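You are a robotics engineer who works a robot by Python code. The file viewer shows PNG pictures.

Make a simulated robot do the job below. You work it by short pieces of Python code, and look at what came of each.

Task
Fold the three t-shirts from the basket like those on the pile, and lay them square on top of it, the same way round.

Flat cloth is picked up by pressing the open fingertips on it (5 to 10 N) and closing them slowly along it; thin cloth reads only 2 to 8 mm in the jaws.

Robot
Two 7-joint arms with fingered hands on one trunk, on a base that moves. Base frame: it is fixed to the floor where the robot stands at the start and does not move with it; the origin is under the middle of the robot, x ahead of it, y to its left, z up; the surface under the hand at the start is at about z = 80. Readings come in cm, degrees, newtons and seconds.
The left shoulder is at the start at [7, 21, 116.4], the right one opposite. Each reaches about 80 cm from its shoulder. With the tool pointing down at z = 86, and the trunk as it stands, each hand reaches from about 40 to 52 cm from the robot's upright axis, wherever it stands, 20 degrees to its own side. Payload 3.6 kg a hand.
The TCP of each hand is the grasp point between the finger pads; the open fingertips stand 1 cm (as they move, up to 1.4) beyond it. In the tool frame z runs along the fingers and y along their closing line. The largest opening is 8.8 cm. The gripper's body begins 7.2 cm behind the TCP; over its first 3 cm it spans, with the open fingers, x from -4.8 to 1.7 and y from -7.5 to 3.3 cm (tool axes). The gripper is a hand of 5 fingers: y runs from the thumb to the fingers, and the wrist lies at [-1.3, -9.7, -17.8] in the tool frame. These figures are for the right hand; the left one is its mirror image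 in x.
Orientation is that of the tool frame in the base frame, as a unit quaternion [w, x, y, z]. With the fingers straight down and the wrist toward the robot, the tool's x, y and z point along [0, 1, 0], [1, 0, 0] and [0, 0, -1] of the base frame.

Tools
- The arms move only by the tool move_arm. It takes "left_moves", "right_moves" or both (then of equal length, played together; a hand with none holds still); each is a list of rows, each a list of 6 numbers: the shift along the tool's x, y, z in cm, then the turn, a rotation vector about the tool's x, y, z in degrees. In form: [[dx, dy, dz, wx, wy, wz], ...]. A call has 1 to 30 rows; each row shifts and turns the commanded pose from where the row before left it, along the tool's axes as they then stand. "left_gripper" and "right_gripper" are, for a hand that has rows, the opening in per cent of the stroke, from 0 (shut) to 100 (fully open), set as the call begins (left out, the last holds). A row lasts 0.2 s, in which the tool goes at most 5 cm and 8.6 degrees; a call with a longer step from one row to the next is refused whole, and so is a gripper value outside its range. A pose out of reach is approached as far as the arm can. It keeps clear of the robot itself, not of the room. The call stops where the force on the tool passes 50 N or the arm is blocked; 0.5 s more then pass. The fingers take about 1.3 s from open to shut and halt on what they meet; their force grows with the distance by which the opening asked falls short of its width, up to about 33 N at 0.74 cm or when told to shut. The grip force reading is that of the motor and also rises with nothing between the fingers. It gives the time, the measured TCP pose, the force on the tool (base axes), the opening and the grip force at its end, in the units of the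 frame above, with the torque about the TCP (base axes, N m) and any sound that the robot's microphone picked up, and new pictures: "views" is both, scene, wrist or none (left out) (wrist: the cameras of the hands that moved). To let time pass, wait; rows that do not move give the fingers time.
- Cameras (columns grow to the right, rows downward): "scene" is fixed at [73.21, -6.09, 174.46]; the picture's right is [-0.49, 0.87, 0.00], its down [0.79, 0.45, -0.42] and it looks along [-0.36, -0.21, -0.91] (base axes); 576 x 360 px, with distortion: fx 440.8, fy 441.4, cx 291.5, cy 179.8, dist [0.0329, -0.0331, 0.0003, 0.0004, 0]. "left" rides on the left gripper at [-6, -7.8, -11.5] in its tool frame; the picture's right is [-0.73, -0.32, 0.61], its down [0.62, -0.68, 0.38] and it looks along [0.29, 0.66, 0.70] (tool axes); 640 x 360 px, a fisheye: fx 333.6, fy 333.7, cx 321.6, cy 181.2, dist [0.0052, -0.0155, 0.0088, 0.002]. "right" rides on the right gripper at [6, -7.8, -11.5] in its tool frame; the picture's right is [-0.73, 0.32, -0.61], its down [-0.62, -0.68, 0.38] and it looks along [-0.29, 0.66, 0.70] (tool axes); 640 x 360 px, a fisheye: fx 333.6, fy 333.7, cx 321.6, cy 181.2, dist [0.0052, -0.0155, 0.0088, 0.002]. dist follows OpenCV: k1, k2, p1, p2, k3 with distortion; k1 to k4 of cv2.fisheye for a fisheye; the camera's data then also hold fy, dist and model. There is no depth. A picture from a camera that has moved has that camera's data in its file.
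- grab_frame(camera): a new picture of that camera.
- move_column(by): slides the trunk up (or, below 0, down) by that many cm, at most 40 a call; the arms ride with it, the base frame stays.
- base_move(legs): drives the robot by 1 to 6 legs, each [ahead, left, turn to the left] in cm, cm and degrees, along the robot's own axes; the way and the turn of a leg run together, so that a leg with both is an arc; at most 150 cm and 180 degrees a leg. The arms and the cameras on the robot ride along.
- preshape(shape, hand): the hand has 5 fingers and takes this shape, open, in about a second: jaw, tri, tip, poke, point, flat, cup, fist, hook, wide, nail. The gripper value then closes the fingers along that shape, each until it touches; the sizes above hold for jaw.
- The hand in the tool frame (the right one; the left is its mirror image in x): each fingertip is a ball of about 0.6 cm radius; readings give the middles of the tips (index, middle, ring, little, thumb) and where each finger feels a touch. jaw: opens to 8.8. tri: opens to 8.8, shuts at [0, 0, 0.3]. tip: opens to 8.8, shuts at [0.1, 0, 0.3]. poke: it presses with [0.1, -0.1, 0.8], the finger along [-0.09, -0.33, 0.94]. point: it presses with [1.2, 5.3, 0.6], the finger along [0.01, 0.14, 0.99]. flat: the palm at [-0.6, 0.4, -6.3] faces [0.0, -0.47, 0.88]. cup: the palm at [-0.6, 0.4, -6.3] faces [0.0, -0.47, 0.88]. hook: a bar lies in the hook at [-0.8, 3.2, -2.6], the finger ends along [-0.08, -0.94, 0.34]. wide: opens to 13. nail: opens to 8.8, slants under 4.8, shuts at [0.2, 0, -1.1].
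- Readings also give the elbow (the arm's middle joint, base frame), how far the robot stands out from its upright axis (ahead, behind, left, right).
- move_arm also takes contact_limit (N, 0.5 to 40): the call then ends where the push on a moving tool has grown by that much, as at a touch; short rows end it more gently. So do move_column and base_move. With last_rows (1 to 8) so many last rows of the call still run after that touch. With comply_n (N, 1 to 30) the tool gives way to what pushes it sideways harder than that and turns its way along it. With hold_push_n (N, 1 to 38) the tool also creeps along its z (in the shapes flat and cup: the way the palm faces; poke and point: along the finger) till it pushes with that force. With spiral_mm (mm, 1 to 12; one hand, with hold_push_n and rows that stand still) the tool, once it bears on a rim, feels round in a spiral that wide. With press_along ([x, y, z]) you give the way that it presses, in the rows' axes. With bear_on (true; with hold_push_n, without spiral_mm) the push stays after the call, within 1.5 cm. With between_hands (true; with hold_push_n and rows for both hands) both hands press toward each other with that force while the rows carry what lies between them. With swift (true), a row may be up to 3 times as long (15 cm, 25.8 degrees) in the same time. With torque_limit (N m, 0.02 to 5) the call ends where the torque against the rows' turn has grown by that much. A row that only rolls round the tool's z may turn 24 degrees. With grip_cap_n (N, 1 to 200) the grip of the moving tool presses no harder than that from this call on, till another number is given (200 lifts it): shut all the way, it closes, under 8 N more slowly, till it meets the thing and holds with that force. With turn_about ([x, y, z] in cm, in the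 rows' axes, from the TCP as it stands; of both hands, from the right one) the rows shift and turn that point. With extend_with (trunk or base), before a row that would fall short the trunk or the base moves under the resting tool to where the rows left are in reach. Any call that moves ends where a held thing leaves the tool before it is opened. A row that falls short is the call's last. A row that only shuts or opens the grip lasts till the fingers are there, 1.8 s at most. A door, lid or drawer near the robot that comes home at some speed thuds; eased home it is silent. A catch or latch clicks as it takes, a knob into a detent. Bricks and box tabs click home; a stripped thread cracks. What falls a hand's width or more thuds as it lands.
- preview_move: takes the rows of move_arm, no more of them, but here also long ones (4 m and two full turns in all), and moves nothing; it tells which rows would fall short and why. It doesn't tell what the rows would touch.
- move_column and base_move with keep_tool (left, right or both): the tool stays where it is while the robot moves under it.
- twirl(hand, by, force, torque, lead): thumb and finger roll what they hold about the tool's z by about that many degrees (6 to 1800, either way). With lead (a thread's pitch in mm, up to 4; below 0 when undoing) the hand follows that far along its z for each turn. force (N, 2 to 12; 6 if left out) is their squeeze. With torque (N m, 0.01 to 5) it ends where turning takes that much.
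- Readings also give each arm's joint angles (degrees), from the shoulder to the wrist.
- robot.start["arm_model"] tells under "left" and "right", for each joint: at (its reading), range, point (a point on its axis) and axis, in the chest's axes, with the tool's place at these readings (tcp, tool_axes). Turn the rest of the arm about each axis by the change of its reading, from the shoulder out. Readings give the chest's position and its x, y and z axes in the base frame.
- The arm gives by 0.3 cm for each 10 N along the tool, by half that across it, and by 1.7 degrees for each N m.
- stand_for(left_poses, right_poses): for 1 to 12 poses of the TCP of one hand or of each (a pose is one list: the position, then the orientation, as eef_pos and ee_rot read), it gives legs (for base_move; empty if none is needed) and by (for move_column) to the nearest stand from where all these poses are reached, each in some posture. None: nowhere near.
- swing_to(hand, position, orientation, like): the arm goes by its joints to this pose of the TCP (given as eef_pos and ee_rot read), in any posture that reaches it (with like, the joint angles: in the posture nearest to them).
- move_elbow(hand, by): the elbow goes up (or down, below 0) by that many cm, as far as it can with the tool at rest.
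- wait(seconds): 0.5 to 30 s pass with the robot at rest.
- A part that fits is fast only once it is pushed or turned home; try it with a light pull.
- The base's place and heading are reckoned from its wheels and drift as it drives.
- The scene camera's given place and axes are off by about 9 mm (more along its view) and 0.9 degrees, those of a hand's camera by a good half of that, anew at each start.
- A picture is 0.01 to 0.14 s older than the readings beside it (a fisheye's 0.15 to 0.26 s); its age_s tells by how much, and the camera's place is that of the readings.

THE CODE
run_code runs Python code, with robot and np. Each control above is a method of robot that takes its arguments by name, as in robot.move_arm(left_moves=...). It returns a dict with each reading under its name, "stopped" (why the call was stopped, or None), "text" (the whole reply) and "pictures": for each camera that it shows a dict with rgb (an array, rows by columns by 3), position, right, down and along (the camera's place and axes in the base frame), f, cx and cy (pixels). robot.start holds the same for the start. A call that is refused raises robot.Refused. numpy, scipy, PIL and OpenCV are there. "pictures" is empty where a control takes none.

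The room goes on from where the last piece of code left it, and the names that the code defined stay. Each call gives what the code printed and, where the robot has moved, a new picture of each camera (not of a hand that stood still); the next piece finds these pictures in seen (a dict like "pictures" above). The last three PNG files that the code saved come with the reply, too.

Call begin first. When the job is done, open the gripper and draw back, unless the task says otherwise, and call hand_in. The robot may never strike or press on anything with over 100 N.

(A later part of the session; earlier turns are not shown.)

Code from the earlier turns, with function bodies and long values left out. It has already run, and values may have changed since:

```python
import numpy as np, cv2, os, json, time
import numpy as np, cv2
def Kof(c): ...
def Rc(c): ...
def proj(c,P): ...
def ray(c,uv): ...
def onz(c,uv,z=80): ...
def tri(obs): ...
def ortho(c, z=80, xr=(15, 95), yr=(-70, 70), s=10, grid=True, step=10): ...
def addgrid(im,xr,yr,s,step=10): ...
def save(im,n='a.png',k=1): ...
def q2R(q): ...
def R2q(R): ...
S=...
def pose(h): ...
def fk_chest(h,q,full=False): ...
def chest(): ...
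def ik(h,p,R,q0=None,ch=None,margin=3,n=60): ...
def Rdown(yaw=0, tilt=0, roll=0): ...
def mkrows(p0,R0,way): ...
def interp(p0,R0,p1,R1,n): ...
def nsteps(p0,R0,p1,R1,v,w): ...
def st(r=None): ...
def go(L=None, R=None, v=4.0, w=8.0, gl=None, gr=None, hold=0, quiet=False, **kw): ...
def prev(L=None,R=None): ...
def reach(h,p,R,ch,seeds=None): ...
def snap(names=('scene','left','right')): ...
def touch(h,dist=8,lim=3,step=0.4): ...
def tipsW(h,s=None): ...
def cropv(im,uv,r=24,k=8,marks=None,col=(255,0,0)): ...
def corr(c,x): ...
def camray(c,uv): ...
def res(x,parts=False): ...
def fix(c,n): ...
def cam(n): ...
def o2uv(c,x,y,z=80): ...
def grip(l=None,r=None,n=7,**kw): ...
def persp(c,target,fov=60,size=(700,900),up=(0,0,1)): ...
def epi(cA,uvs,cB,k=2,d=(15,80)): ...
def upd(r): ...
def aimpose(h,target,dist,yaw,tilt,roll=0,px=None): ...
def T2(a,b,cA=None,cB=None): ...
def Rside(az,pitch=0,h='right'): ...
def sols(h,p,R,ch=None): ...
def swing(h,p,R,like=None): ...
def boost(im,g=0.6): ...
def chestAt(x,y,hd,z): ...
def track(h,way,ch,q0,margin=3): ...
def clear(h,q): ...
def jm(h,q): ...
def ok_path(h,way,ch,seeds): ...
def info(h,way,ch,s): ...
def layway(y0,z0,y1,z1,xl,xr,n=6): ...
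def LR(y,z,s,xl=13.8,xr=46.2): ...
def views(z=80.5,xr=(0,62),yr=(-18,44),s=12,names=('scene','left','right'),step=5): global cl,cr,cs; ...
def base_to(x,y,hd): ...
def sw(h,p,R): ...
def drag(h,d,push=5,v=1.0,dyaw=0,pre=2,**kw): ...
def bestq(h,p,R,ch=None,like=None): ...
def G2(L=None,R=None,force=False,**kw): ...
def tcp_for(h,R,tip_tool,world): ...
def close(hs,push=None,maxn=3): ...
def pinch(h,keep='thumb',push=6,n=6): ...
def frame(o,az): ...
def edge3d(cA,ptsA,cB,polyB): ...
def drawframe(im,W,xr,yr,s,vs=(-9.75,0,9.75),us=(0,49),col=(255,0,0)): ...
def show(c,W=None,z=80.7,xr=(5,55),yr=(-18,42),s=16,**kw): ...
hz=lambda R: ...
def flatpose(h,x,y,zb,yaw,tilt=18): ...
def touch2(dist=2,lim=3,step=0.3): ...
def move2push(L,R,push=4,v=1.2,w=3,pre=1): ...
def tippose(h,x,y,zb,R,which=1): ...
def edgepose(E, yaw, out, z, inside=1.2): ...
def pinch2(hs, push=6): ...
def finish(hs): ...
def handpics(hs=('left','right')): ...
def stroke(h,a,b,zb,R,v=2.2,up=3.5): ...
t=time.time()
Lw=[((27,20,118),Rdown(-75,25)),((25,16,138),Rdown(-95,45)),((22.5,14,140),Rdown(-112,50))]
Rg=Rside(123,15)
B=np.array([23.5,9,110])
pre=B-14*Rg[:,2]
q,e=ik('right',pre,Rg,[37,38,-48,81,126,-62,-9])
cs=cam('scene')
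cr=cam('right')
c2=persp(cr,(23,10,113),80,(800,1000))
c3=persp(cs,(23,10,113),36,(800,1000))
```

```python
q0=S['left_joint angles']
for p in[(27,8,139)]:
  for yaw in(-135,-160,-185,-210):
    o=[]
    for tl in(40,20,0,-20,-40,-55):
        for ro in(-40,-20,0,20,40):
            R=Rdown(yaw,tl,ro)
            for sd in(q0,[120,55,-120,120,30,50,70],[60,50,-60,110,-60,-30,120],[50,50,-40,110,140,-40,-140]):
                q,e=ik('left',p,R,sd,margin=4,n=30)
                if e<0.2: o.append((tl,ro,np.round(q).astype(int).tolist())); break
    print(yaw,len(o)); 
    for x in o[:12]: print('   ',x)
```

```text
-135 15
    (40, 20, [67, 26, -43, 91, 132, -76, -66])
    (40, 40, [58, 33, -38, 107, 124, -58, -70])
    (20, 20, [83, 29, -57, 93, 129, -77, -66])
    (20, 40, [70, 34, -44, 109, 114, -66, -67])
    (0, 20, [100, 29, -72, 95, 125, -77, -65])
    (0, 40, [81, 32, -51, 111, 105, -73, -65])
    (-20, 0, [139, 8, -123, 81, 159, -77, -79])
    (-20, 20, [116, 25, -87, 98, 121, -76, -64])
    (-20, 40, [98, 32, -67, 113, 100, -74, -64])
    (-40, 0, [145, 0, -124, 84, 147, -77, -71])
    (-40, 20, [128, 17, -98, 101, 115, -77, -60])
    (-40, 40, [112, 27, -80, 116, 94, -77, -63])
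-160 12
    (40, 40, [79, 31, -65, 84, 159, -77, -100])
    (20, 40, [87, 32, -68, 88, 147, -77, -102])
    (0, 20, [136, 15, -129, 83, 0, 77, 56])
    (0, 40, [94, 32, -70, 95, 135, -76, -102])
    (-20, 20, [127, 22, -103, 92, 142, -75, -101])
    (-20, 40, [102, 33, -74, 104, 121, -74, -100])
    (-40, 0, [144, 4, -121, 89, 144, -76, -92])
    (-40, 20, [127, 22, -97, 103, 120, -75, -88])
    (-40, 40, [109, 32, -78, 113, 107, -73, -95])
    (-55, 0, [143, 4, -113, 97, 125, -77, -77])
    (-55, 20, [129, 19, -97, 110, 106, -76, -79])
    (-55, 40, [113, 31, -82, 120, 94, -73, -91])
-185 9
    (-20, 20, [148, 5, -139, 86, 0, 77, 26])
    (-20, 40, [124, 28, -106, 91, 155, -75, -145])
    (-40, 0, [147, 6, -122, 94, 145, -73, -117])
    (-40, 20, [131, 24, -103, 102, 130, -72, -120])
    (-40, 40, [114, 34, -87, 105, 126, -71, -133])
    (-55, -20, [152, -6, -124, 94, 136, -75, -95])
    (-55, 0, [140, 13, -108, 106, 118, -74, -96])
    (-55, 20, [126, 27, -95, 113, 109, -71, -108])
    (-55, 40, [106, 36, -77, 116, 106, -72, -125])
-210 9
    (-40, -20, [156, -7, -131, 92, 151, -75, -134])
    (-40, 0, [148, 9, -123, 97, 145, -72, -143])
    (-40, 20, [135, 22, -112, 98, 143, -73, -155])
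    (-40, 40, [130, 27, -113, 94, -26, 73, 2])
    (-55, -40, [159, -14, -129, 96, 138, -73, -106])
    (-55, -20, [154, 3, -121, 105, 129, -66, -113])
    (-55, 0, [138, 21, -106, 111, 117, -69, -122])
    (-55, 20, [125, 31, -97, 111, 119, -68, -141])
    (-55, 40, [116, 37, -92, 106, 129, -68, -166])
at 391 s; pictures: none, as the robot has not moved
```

```python
t=time.time()
Lw=[((25,13,139),Rdown(-135,20,35)),((25,13,139),Rdown(-160,-20,35)),((25,13,139),Rdown(-195,-52,22))]
print(prev(L=Lw)[:300])
G2(L=Lw,gr=80,R=[((33,-5,114),None)],v=4,w=7); st(); print(time.time()-t)
time.sleep(3)
cs=cam('scene'); cr=cam('right'); c2=persp(cr,(24,11,113),80,(800,1000)); c3=persp(cs,(24,11,113),36,(800,1000)); G=pose('left')[0]
save(np.hstack([boost(c2['rgb'],.8),boost(c3['rgb'],.8)]))
```

```text
every row is in reach
left fingertips at the last pose, as now bent (base frame): [[25.4, 13.3, 138.3], [24.6, 12.0, 138.6], [23.9, 11.0, 139.7], [22.5, 10.5, 140.4], [25.5, 12.5, 139.2]]
l p=[ 25.1  12.9 139. ] z=[ 0.61 -0.55 -0.57] y=[-0.6   0.16 -0.79] F=[0.3, -0.6, 0.4] w=0.00 g=13.7 q=[128, 40, -96, 120, 118, -71, -125]
r p=[ 32.9  -5.1 114. ] z=[-0.53  0.81 -0.26] y=[ 0.84  0.55 -0.  ] F=[0.8, -1.0, 0.6] w=6.83 g=0.0 q=[43, 39, -46, 66, 133, -74, -12]
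base [-17.04, 12.89, -5.0] chest [-16.58, 12.97, 139.27] t=395.9 stopped=None
27.42986822128296
at 399 s; pictures: scene, right, left, a.png
```

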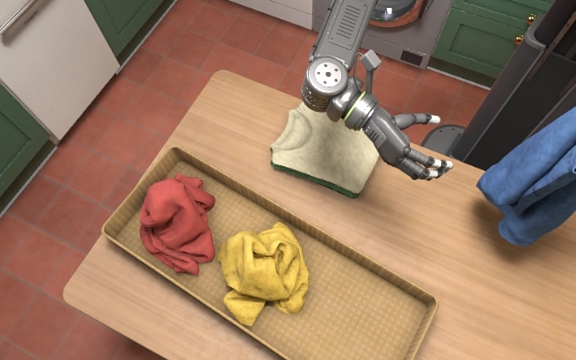

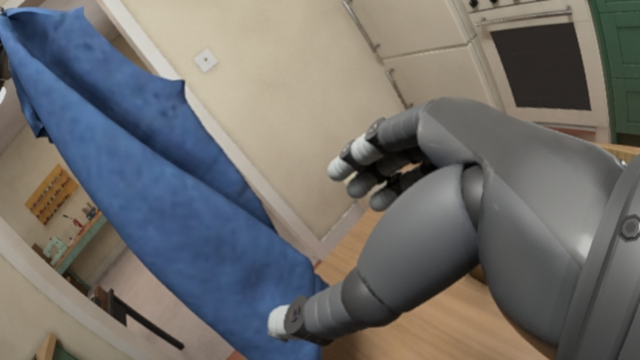

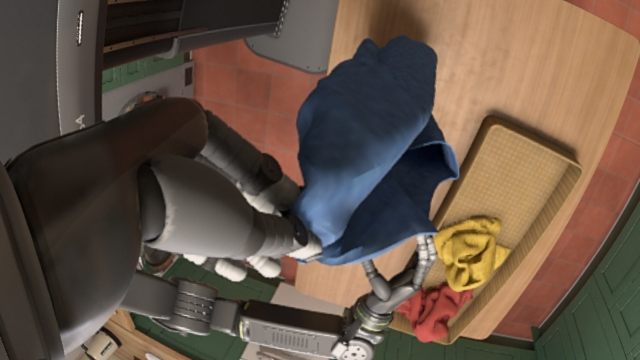

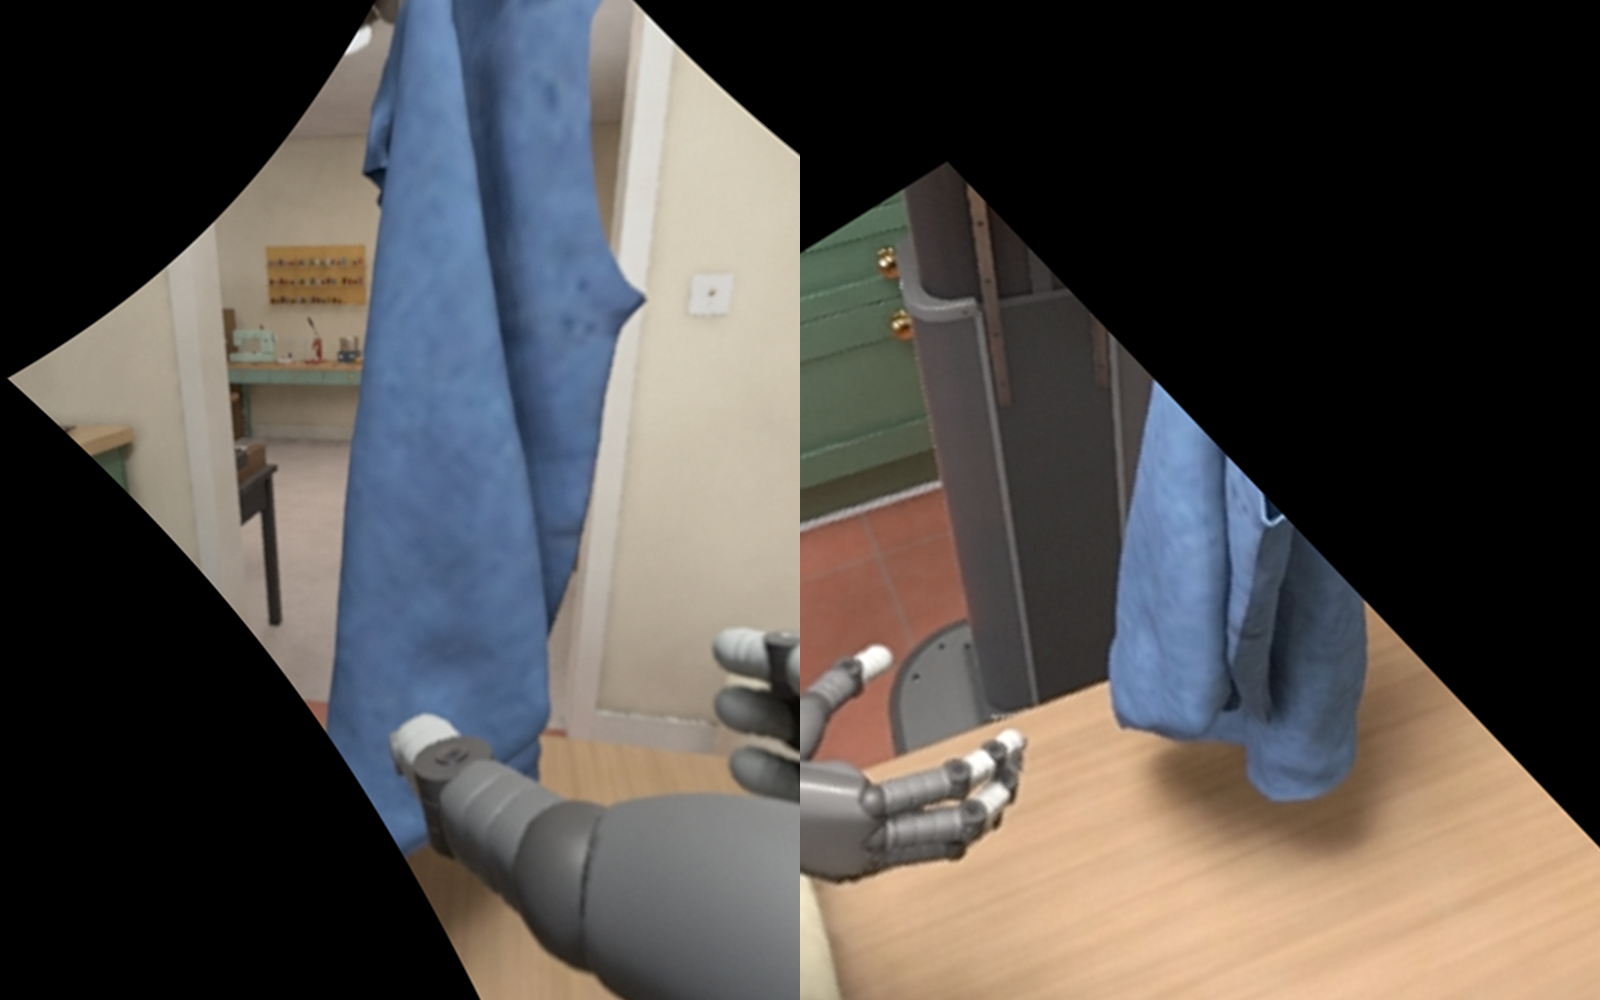

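```python
K2=T2((645,298),(472,522))
E=edge3d(c2,[(605,390),(595,455),(585,520),(570,580)],c3,[(472,522),(455,560),(440,620),(432,670),(440,700)])
for e in E: print(np.round(e,1),round(np.linalg.norm(e-K2),1))
print(np.round(edge3d(c2,[(520,440),(540,560),(548,680)],c3,[(425,455),(428,560),(428,680),(420,710)]),1))
for yw,tl,ro in[(-215,-55,15),(-215,-60,5),(-225,-60,10)]:
    print(prev(L=((22,17,139),Rdown(yw,tl,ro)))[:150].replace('\n',' '))
for az_,pt in[(140,15),(150,20),(155,25)]:
    Rg=Rside(az_,pt); B=np.array([26,14,112.])
    print(az_,[ (np.round(q).astype(int).tolist(),round(e,1)) for q,e in (ik('right',B,Rg),ik('right',B-7*Rg[:,2],Rg))])
```

```text
[ 34.5  10.6 122.9] d=18.8 [array([-3.6, -3.1]), array([0.8, 4.5])]
[ 33.4  10.2 119. ] 4.1
[ 33.3   9.9 116.2] 6.9
[ 33.1   9.7 113.2] 9.9
[ 32.7   9.6 110.1] 13.0
[[ 29.9  10.3 116.6]
 [ 31.2   9.9 110.9]
 [ 31.9   9.3 104.9]]
every row is in reach left fingertips at the last pose, as now bent (base frame): [[22.4, 17.4, 138.3], [21.3, 16.2, 138.3], [20.4, 15.4, 139.5], [18.
every row is in reach left fingertips at the last pose, as now bent (base frame): [[22.4, 17.5, 138.4], [21.5, 16.2, 138.3], [20.6, 15.2, 139.3], [19.
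every row is in reach left fingertips at the last pose, as now bent (base frame): [[22.5, 17.4, 138.3], [21.3, 16.3, 138.3], [20.2, 15.6, 139.4], [18.
140 [([43, 23, -57, 75, 125, -66, -7], np.float64(0.0)), ([50, 21, -55, 60, 128, -77, -11], np.float64(0.0))]
150 [([48, 18, -59, 68, 123, -76, -12], np.float64(0.0)), ([70, 17, -93, 49, 158, -78, -29], np.float64(0.0))]
155 [([53, 18, -64, 66, 123, -78, -15], np.float64(0.0)), ([76, 15, -100, 49, 161, -78, -32], np.float64(0.4))]
at 400 s; pictures: scene
```

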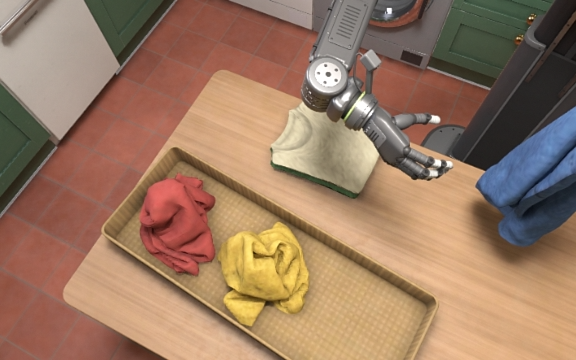

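```python
t=time.time()
Rg=Rside(135,12); B=np.array([28,8.8,114.])
G2(L=[((22,15,139),Rdown(-222,-60,10))],R=[(B-9*Rg[:,2],Rg)],gr=55,v=1.5,w=5); st(); print(time.time()-t)
time.sleep(3)
cs=cam('scene'); cr=cam('right'); c2=persp(cr,(25,11,115),80,(800,1000)); c3=persp(cs,(25,11,115),30,(800,1000)); G=pose('left')[0]
save(np.hstack([boost(c2['rgb'],.8),boost(c3['rgb'],.8)]))
```

```text
l p=[ 22.   15.1 139. ] z=[ 0.52 -0.7  -0.5 ] y=[-0.38  0.34 -0.86] F=[-0.8, 0.3, -0.4] w=0.00 g=14.2 q=[128, 47, -94, 130, 115, -71, -140]
r p=[ 34.3   2.8 115.8] z=[-0.69  0.69 -0.21] y=[0.71 0.71 0.  ] F=[0.0, 0.0, -1.4] w=4.77 g=0.1 q=[55, 26, -58, 53, 138, -81, -14]
base [-17.04, 12.89, -5.0] chest [-16.51, 13.11, 139.53] t=402.0 stopped=None
12.269172191619873
at 404 s; pictures: scene, right, left, a.png
```

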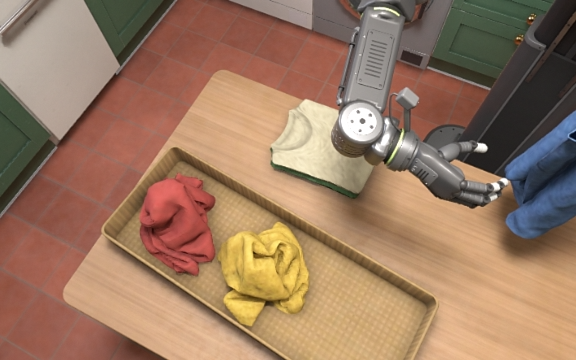

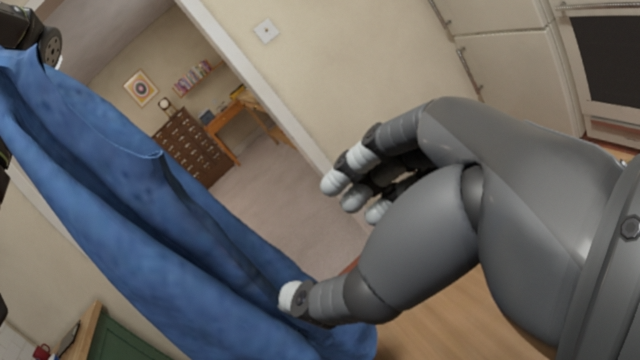

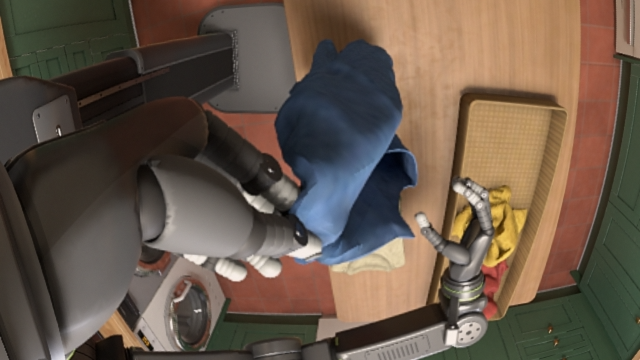

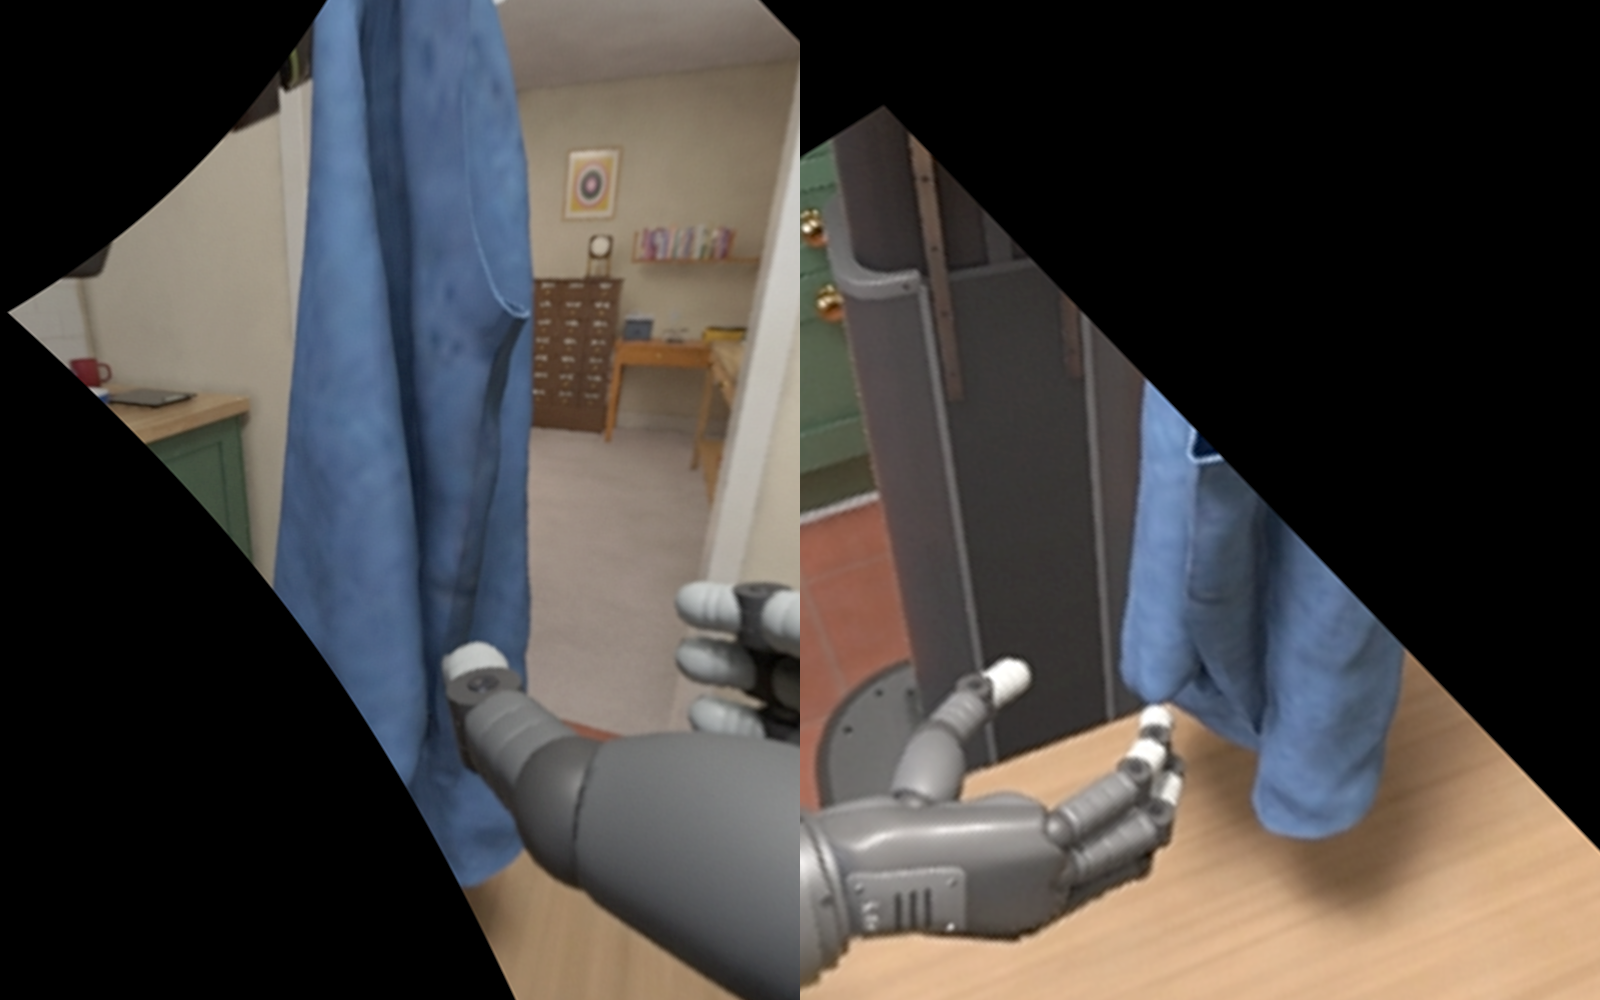

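```python
K2=T2((524,316),(392,460))
E=edge3d(c2,[(495,440),(486,500),(478,560),(468,620)],c3,[(392,460),(390,560),(390,620),(400,670),(420,700)])
for e in E: print(np.round(e,1),round(np.linalg.norm(e-K2),1))
dd=np.linalg.norm(E-K2,axis=1); Eb=np.array([np.interp(9,dd,E[:,i]) for i in range(3)])
Rg=Rside(128,12); B=Eb+Rg[:,2]*1.6+Rg[:,1]*0.5; print(B)
t=time.time()
G2(R=[(B-5*Rg[:,2],Rg),(B,Rg)],v=2,w=6); st(); print(time.time()-t)
```

```text
[ 30.    9.1 122.9] d=19.0 [array([-9.7, -8.2]), array([4.6, 9.5])]
[ 29.6   8.9 118.6] 4.2
[ 29.4   9.  116.4] 6.4
[ 29.2   9.  114. ] 8.9
[ 28.9   9.3 111.2] 11.7
[ 28.6411511   10.57926172 113.56201799]
l p=[ 22.   15.1 139. ] z=[ 0.52 -0.7  -0.5 ] y=[-0.38  0.34 -0.86] F=[0.0, -0.6, -0.8] w=0.00 g=12.8 q=[128, 47, -93, 130, 115, -71, -140]
r p=[ 28.6  10.6 113.7] z=[-0.6   0.77 -0.21] y=[0.79 0.62 0.  ] F=[0.2, 1.5, -0.3] w=4.77 g=0.0 q=[44, 32, -60, 82, 134, -54, -6]
base [-17.04, 12.89, -5.0] chest [-16.6, 13.12, 139.44] t=406.1 stopped=None
7.291890859603882
at 406 s; pictures: scene, right
```

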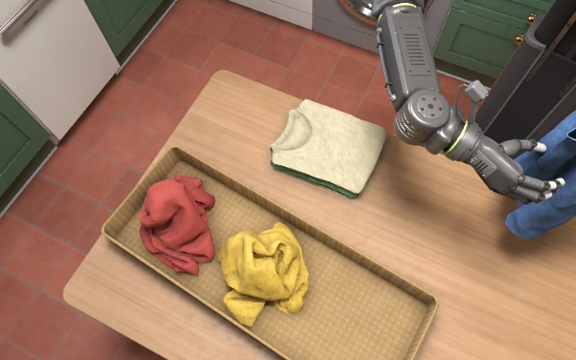

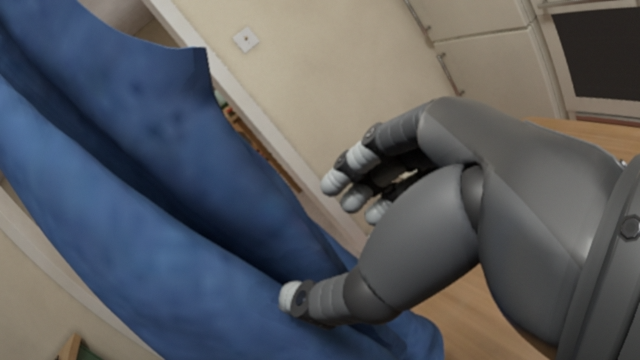

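```python
cr2=cam('right'); G=pose('right')[0]
print(tri([(c2,(524,316)),(cr2,(207,48))]), tri([(c3,(392,460)),(cr2,(207,48))]))
E2=edge3d(cr2,[(225,115),(260,160),(295,200),(325,240)],c3,[(392,460),(390,560),(390,620),(400,670),(420,700)])
pR,RR=pose('right'); print(np.round(E2,1)); print(np.round((E2-pR)@RR,1))
```

```text
(array([ 29.96961228,  10.14241336, 122.60090503]), [array([-0.3, -1.3]), array([1. , 0.6])]) (array([ 29.62053024,   9.05388686, 122.70310954]), [array([1.2, 6. ]), array([-7., -0.])])
[[ 28.9   9.2 120.4]
 [ 28.7   9.3 118.4]
 [ 28.7   9.2 116.4]
 [ 28.5   9.3 114.1]]
[[ 6.3 -0.6 -2.6]
 [ 4.4 -0.7 -2.1]
 [ 2.3 -0.8 -1.7]
 [ 0.2 -0.9 -1. ]]
at 406 s; pictures: none, as the robot has not moved
```

```python
t=time.time()
G2(R=(pR+RR@[0,-0.3,1.1],RR),v=1)
upd(robot.move_arm(right_moves=[[0.]*6]*8,right_gripper=0,grip_cap_n=14)); st()
G2(R=(pose('right')[0]+[5,-3,3],Rside(120,20)),v=2); st(); print(time.time()-t)
```

```text
l p=[ 22.   15.1 139. ] z=[ 0.52 -0.7  -0.5 ] y=[-0.38  0.34 -0.86] F=[0.1, 0.0, -0.3] w=0.00 g=13.8 q=[128, 47, -93, 130, 115, -71, -140]
r p=[ 27.7  11.2 113.6] z=[-0.6   0.77 -0.21] y=[0.79 0.62 0.  ] F=[0.1, 0.5, -0.9] w=0.01 g=13.5 q=[43, 33, -61, 84, 133, -53, -6]
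base [-17.04, 12.89, -5.0] chest [-16.59, 13.12, 139.44] t=410.3 stopped=None
l p=[ 22.   15.1 139. ] z=[ 0.52 -0.7  -0.5 ] y=[-0.38  0.34 -0.86] F=[0.2, 0.0, -0.2] w=0.00 g=14.2 q=[128, 47, -93, 130, 115, -71, -140]
r p=[ 32.8   8.  116.4] z=[-0.47  0.82 -0.34] y=[ 0.87  0.49 -0.  ] F=[0.2, 0.0, 0.1] w=0.01 g=14.7 q=[50, 37, -62, 85, 128, -47, 1]
base [-17.04, 12.89, -5.0] chest [-16.57, 13.1, 139.44] t=412.1 stopped=None
29.11616826057434
at 412 s; pictures: scene, right
```

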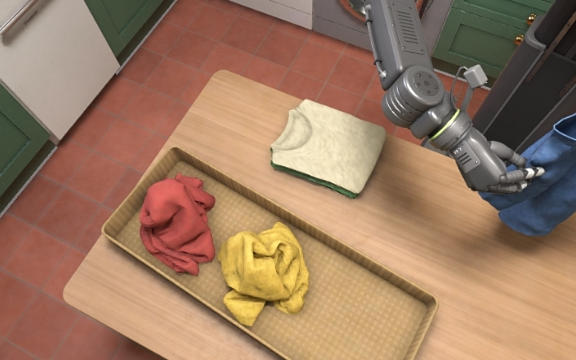

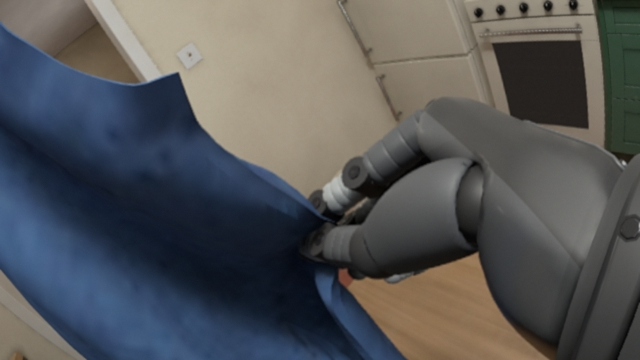

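```python
t=time.time()
pL,RL=pose('left'); pR,RR=pose('right')
Lr=[Rdown(-195,-52,22),Rdown(-160,-20,35),Rdown(-135,20,35),Rdown(-120,40,15),Rdown(-113,50,0)]
Ri=interp(pR,RR,np.array([45,2,140.]),Rdown(65,25,-30),5)
Lw=[];Rw=[]
for k in range(5):
    a=pL+(np.array([22,12.5,140])-pL)*(k+1)/5; d=Ri[k][0]-a; d=d/np.linalg.norm(d)*(25.3 if k==4 else 24.5)
    Lw.append((a,Lr[k])); Rw.append((a+d,Ri[k][1]))
G2(L=Lw,R=Rw,v=4,w=8.4); st()
base_to(-17,12,20); st(); print(time.time()-t)
def LR(y,z,s,xl=15.8,xr=41.3,dy=0): return ((xl,y,z),Rdown(-90,45-35*s)),((xr,y+dy,z),Rdown(90,20-20*s,-25))
W=[LR(4,141,0)]
print(prev(L=[w[0] for w in W],R=[w[1] for w in W])[:300])
```

```text
l p=[ 22.   12.5 140. ] z=[-0.3  -0.71 -0.64] y=[-0.26 -0.58  0.77] F=[0.7, -0.3, -0.9] w=0.00 g=14.6 q=[73, 49, -60, 110, 157, -55, -64]
r p=[ 44.9   2.2 140.1] z=[ 0.61  0.12 -0.78] y=[0.38 0.82 0.42] F=[-0.6, 0.0, 0.0] w=0.01 g=14.0 q=[89, 40, -68, 97, 75, -44, -12]
base [-17.04, 12.89, -5.0] chest [-16.54, 13.06, 139.11] t=420.8 stopped=None
l p=[ 18.5  28.1 140. ] z=[ 0.03 -0.76 -0.64] y=[ 0.03 -0.64  0.77] F=[0.1, -0.6, -0.7] w=0.00 g=14.3 q=[74, 49, -60, 110, 157, -55, -63]
r p=[ 43.6  29.  140.1] z=[ 0.5   0.38 -0.78] y=[-0.01  0.9   0.43] F=[-0.7, 0.7, -0.4] w=0.01 g=14.2 q=[90, 40, -68, 97, 75, -44, -13]
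base [-16.78, 12.55, 20.7] chest [-16.38, 12.28, 139.16] t=422.8 stopped=None
60.82919788360596
every row is in reach
left fingertips at the last pose, as now bent (base frame): [[15.1, 3.6, 141.0], [16.7, 3.4, 141.0], [18.1, 4.4, 140.8], [19.4, 4.9, 141.7], [15.9, 4.2, 140.6]]
right fingertips at the last pose, as now bent (base frame): [[40.3, 4.4, 140.4], [42.3, 3.9, 141.1], [43.4, 3.5, 141
at 423 s; pictures: scene, right, left
```

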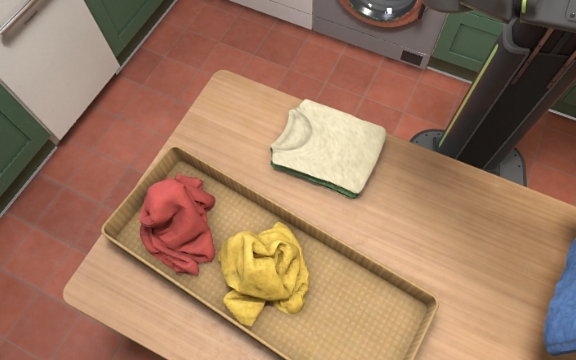

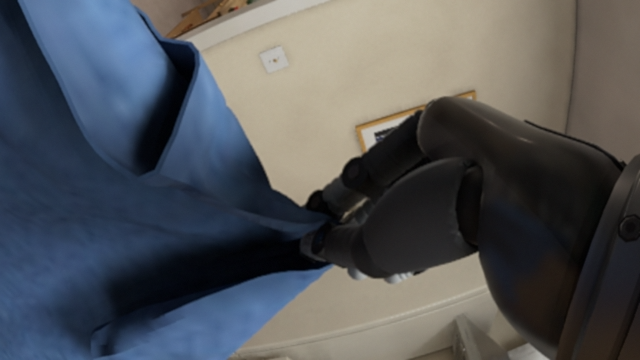

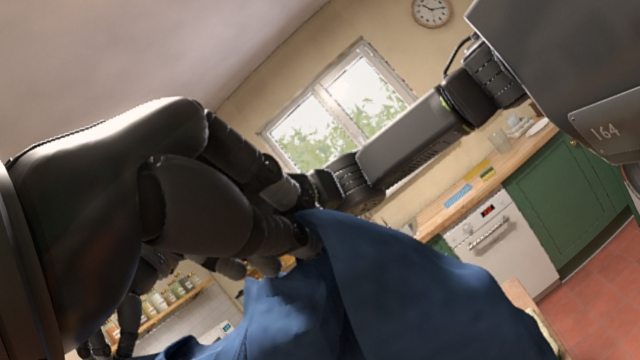

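```python
def LR(c,z,s,span=27,az=83):
    ev=np.array([np.sin(np.radians(az)),-np.cos(np.radians(az)),0]); c=np.array([c[0],c[1],z])
    return (c-ev*span/2,Rdown(az-180,45-35*s)),(c+ev*span/2,Rdown(az,20-20*s,-22))
def GW(W,**kw): return G2(L=[w[0] for w in W],R=[w[1] for w in W],**kw)
def PW(W): print(prev(L=[w[0] for w in W],R=[w[1] for w in W]).split('fingertips')[0][:500])
t=time.time()
GW([LR((27,2),141,0)],v=3)
upd(robot.move_column(by=-12)); st(); print(time.time()-t)
W=[LR((25,-11.5),128,0),LR((24.8,-12),126,0),LR((25,-10.5),122.5,.05),LR((25.7,-4.5),117,.15),LR((27.3,8.5),104.5,.45),LR((28.6,19),94,.7),LR((29.6,27),86,.95),LR((30,30),82.5,1)]
PW(W)
cs=cam('scene'); save(persp(cs,(28,2,108),50,(1000,1000))['rgb'])
```

```text
l p=[ 13.6   3.8 129.1] z=[-0.08 -0.7  -0.71] y=[-0.09 -0.71  0.7 ] F=[0.9, 0.3, -0.1] w=0.00 g=13.8 q=[86, 14, -72, 115, 129, -31, -34]
r p=[4.050e+01 1.000e-01 1.289e+02] z=[ 0.4   0.27 -0.87] y=[0.11 0.93 0.34] F=[-0.1, 0.8, -0.8] w=0.01 g=13.8 q=[85, 84, -57, 109, 115, -58, -40]
base [-16.78, 12.56, 20.7] chest [-16.43, 12.11, 127.33] t=431.9 stopped=None
37.48629927635193
every row is in reach
left
at 432 s; pictures: scene, right, left, a.png
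```

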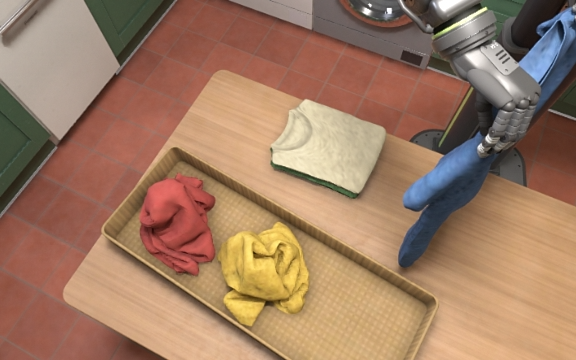

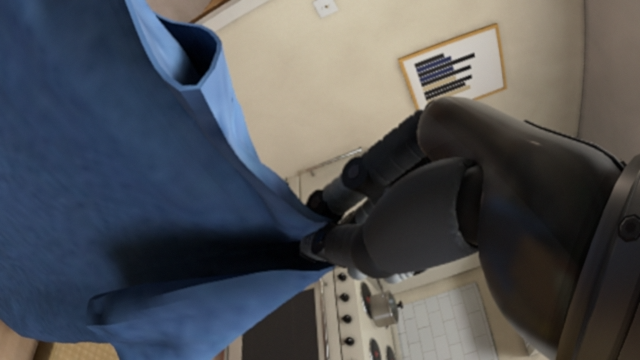

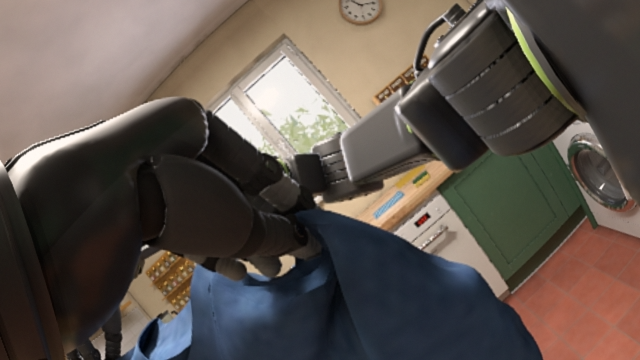

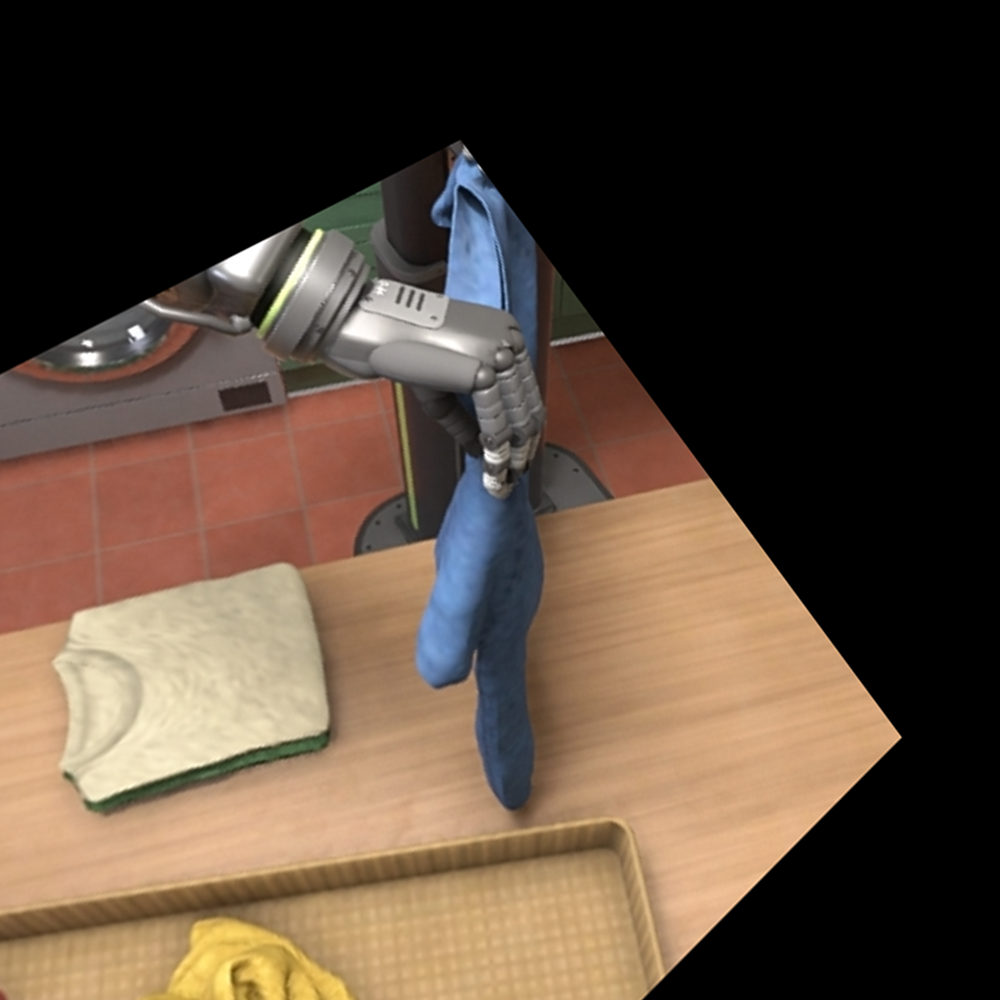

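```python
t=time.time()
GW(W[:1],v=2,hold=2); GW(W[1:],v=2.6); st(); print(time.time()-t)
cs=cam('scene'); save(show(cs,z=80.5,xr=(5,55)),'a.png')
```

```text
l p=[16.9 31.6 82.6] z=[-0.02 -0.17 -0.99] y=[-0.12 -0.98  0.17] F=[-0.4, 0.0, 0.2] w=0.00 g=14.5 q=[59, 36, -99, 86, 120, -50, -93]
r p=[43.6 28.5 82.5] z=[ 0.37 -0.05 -0.93] y=[ 0.12  0.99 -0.  ] F=[0.3, -0.2, 0.4] w=0.01 g=14.3 q=[57, 21, -87, 63, 52, -28, -14]
base [-16.78, 12.56, 20.7] chest [-16.41, 12.31, 127.07] t=442.4 stopped=None
50.22946572303772
at 443 s; pictures: scene, right, left, a.png
```

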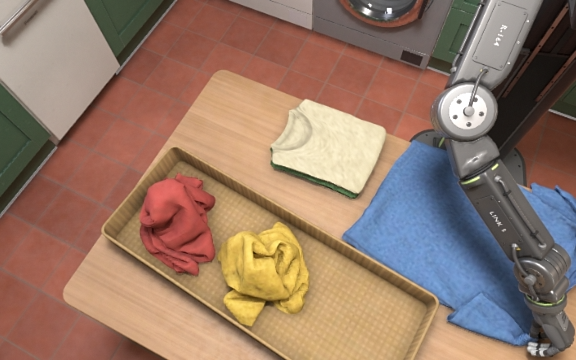

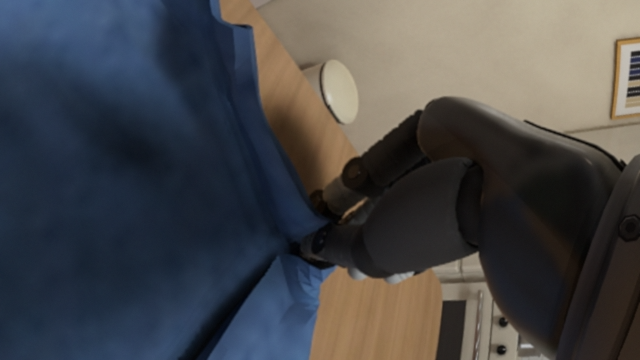

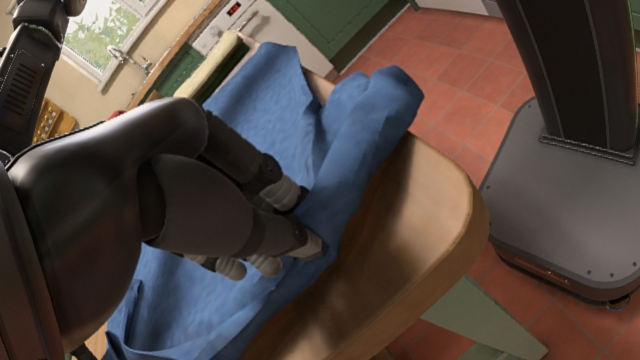

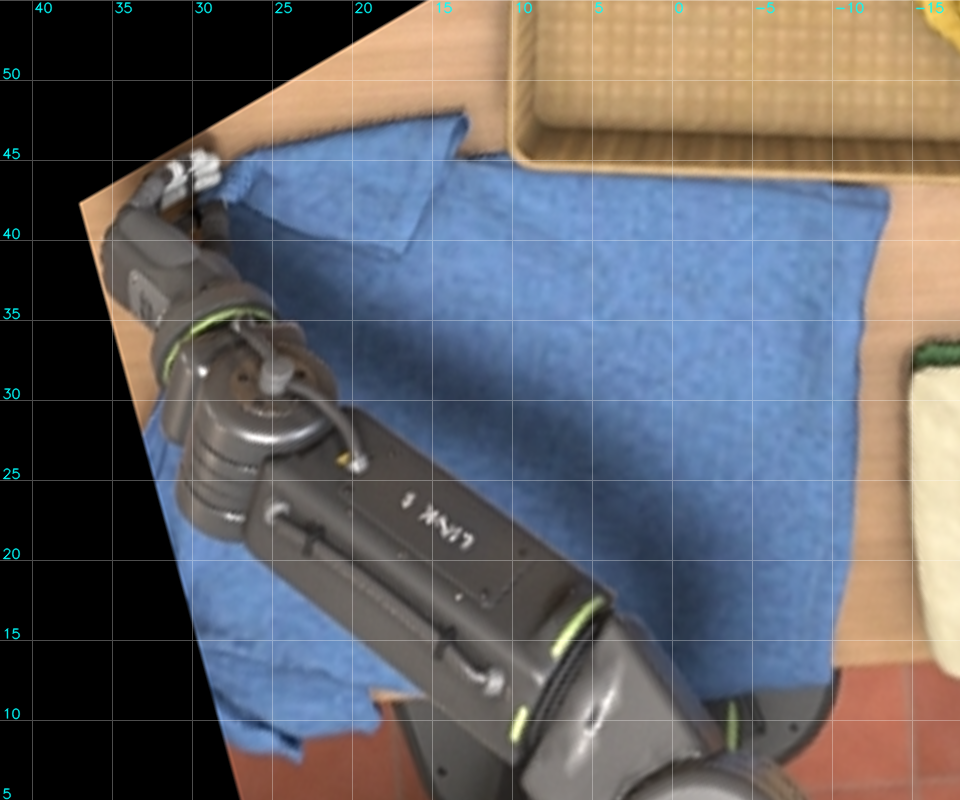

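```python
t=time.time()
pL,RL=pose('left'); pR,RR=pose('right')
G2(L=(pL+[0,0.3,0.2],RL),R=(pR+[0,0.3,0.2],RR),gl=35,gr=35,hold=3)
G2(L=[(pL+[0,2,6],RL),(pL+[3,2,16],Rdown(-70,5))],R=[(pR+[0,2,6],RR),(pR+[-3,-8,18],Rdown(60,5,-10))])
base_to(-17,13,-5)
VL=aimpose('left',(33,28,80),38,-8,0,px=(460,200)); VR=((27,-8,103),Rdown(5,0))
sw('left',*VL); sw('right',*VR); st(); print(time.time()-t)
cs=cam('scene'); cl=cam('left'); cr=cam('right'); save(show(cs,z=80.5),'a.png'); save(show(cl,z=80.5),'b.png'); save(show(cr,z=80.5),'c.png')
```

```text
l p=[ 25.3  35.1 103.5] z=[ 0.  0. -1.] y=[ 0.99 -0.14  0.  ] F=[0.1, -0.4, 0.2] w=3.19 g=0.0 q=[48, 85, -61, 143, 45, -66, 64]
r p=[ 27.  -8. 103.] z=[ 0.  0. -1.] y=[1.   0.08 0.  ] F=[-1.0, -0.1, -0.4] w=3.13 g=0.0 q=[66, 58, -76, 131, 43, -75, 64]
base [-17.07, 12.25, -6.1] chest [-16.78, 12.65, 127.06] t=452.0 stopped=None
18.125258684158325
at 452 s; pictures: scene, right, left, a.png, b.png, c.png
```

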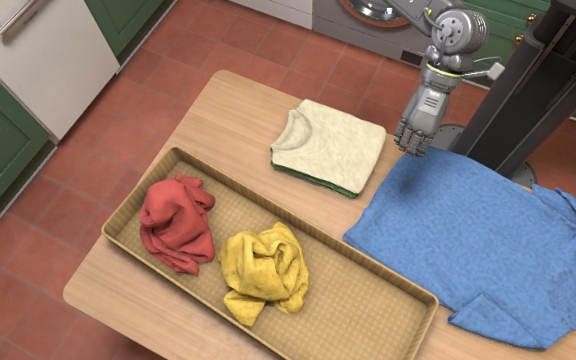

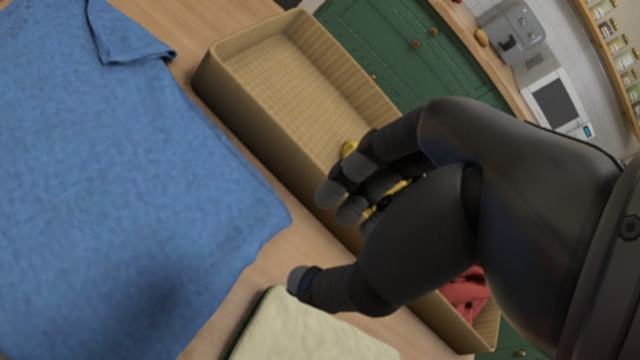

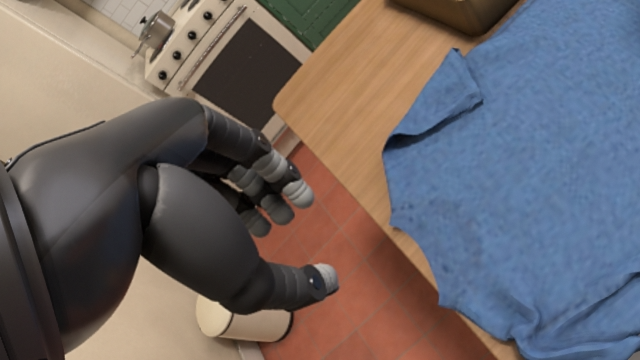

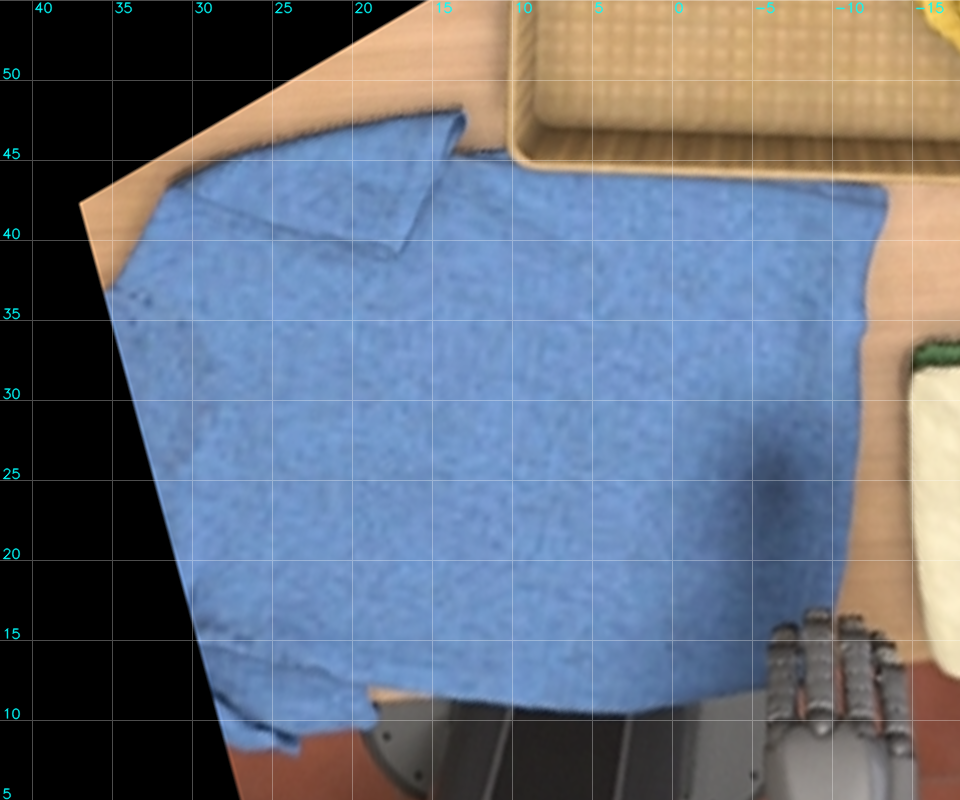

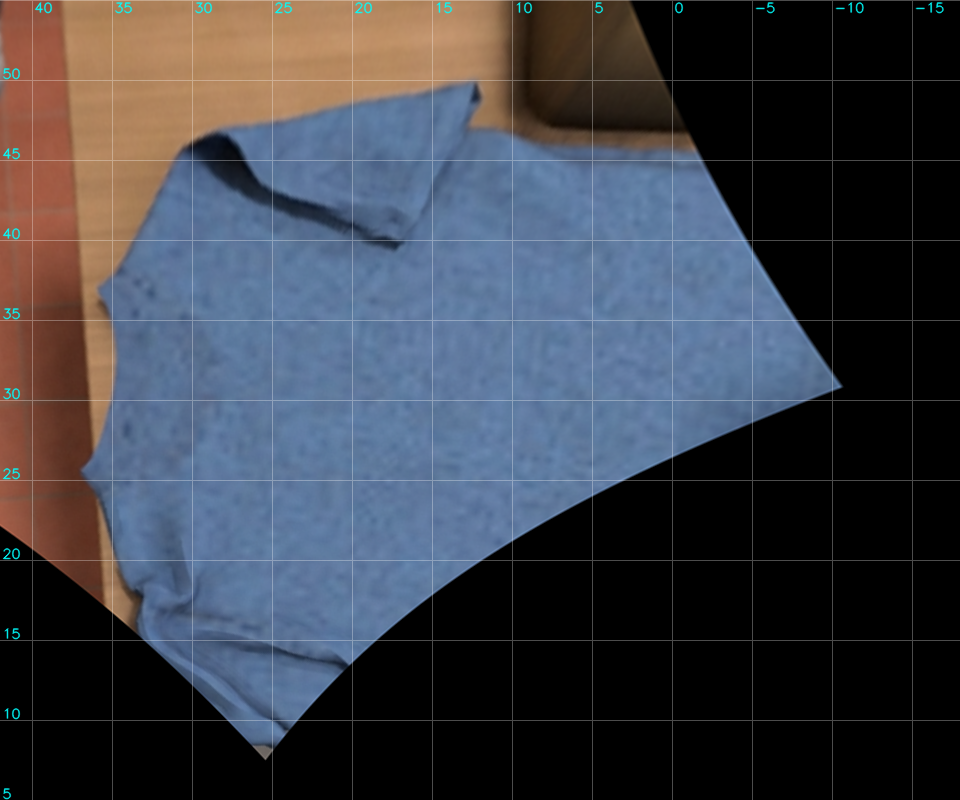

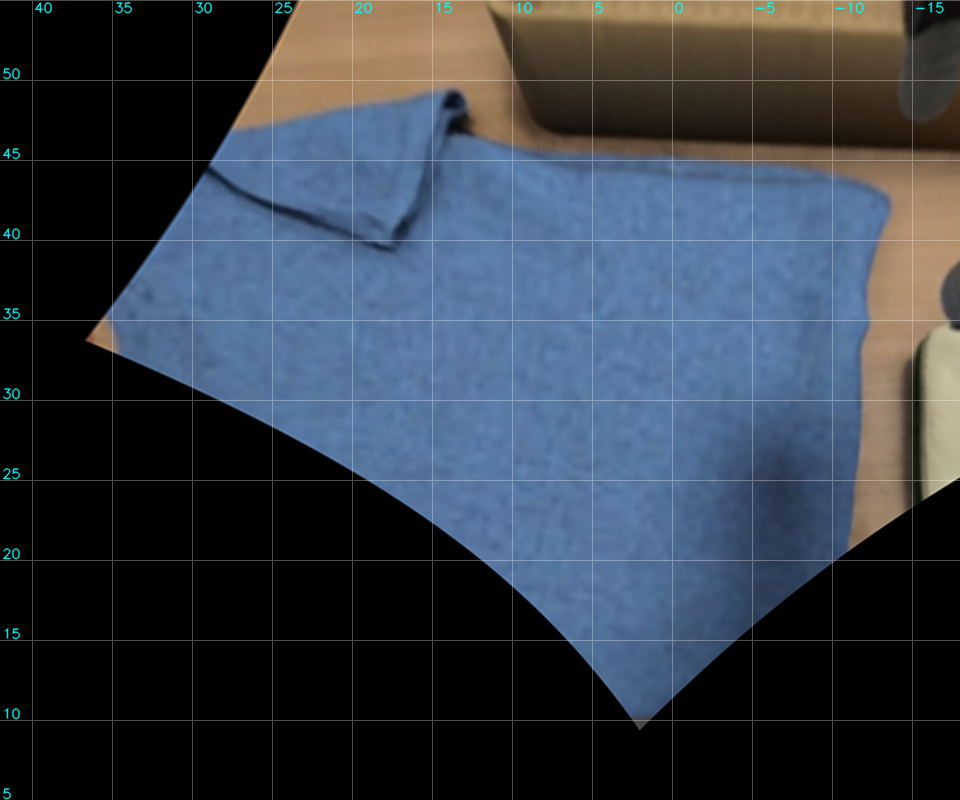

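```python
t=time.time()
Rg=Rdown(-6,-0.5)
G2(R=[((26,-6,88),Rg),((26,-6,82),Rg)],gr=100,v=4); touch('right',2,3,0.3); drag('right',(-2.8,0.3),4,1.0,dyaw=-3,pre=0)
G2(R=[(pose('right')[0]+[0,0,6],None),((30,-16,98),Rdown(5,0))],L=[((36,24,95),Rdown(0,10))],gr=45,gl=60)
upd(robot.move_column(by=-4))
cs=cam('scene'); cl=cam('left'); save(np.hstack([show(cs,z=80.5,xr=(15,60),yr=(-18,40),s=14),show(cl,z=80.5,xr=(15,60),yr=(-5,40),s=14)]),'a.png'); st(); print(time.time()-t)
```

```text
l p=[36.  24.3 91. ] z=[ 0.17  0.   -0.99] y=[ 0.99 -0.    0.17] F=[0.4, -0.6, -0.3] w=5.14 g=0.0 q=[45, 48, -68, 118, 13, -76, 75]
r p=[ 30.  -16.1  93.7] z=[-0.01  0.01 -1.  ] y=[ 1.    0.08 -0.01] F=[-0.2, 0.0, 1.0] w=4.00 g=0.0 q=[61, 66, -78, 118, 44, -57, 52]
base [-17.07, 12.25, -6.1] chest [-16.8, 12.5, 123.1] t=461.2 stopped=None
30.86617422103882
at 461 s; pictures: scene, right, left, a.png
```

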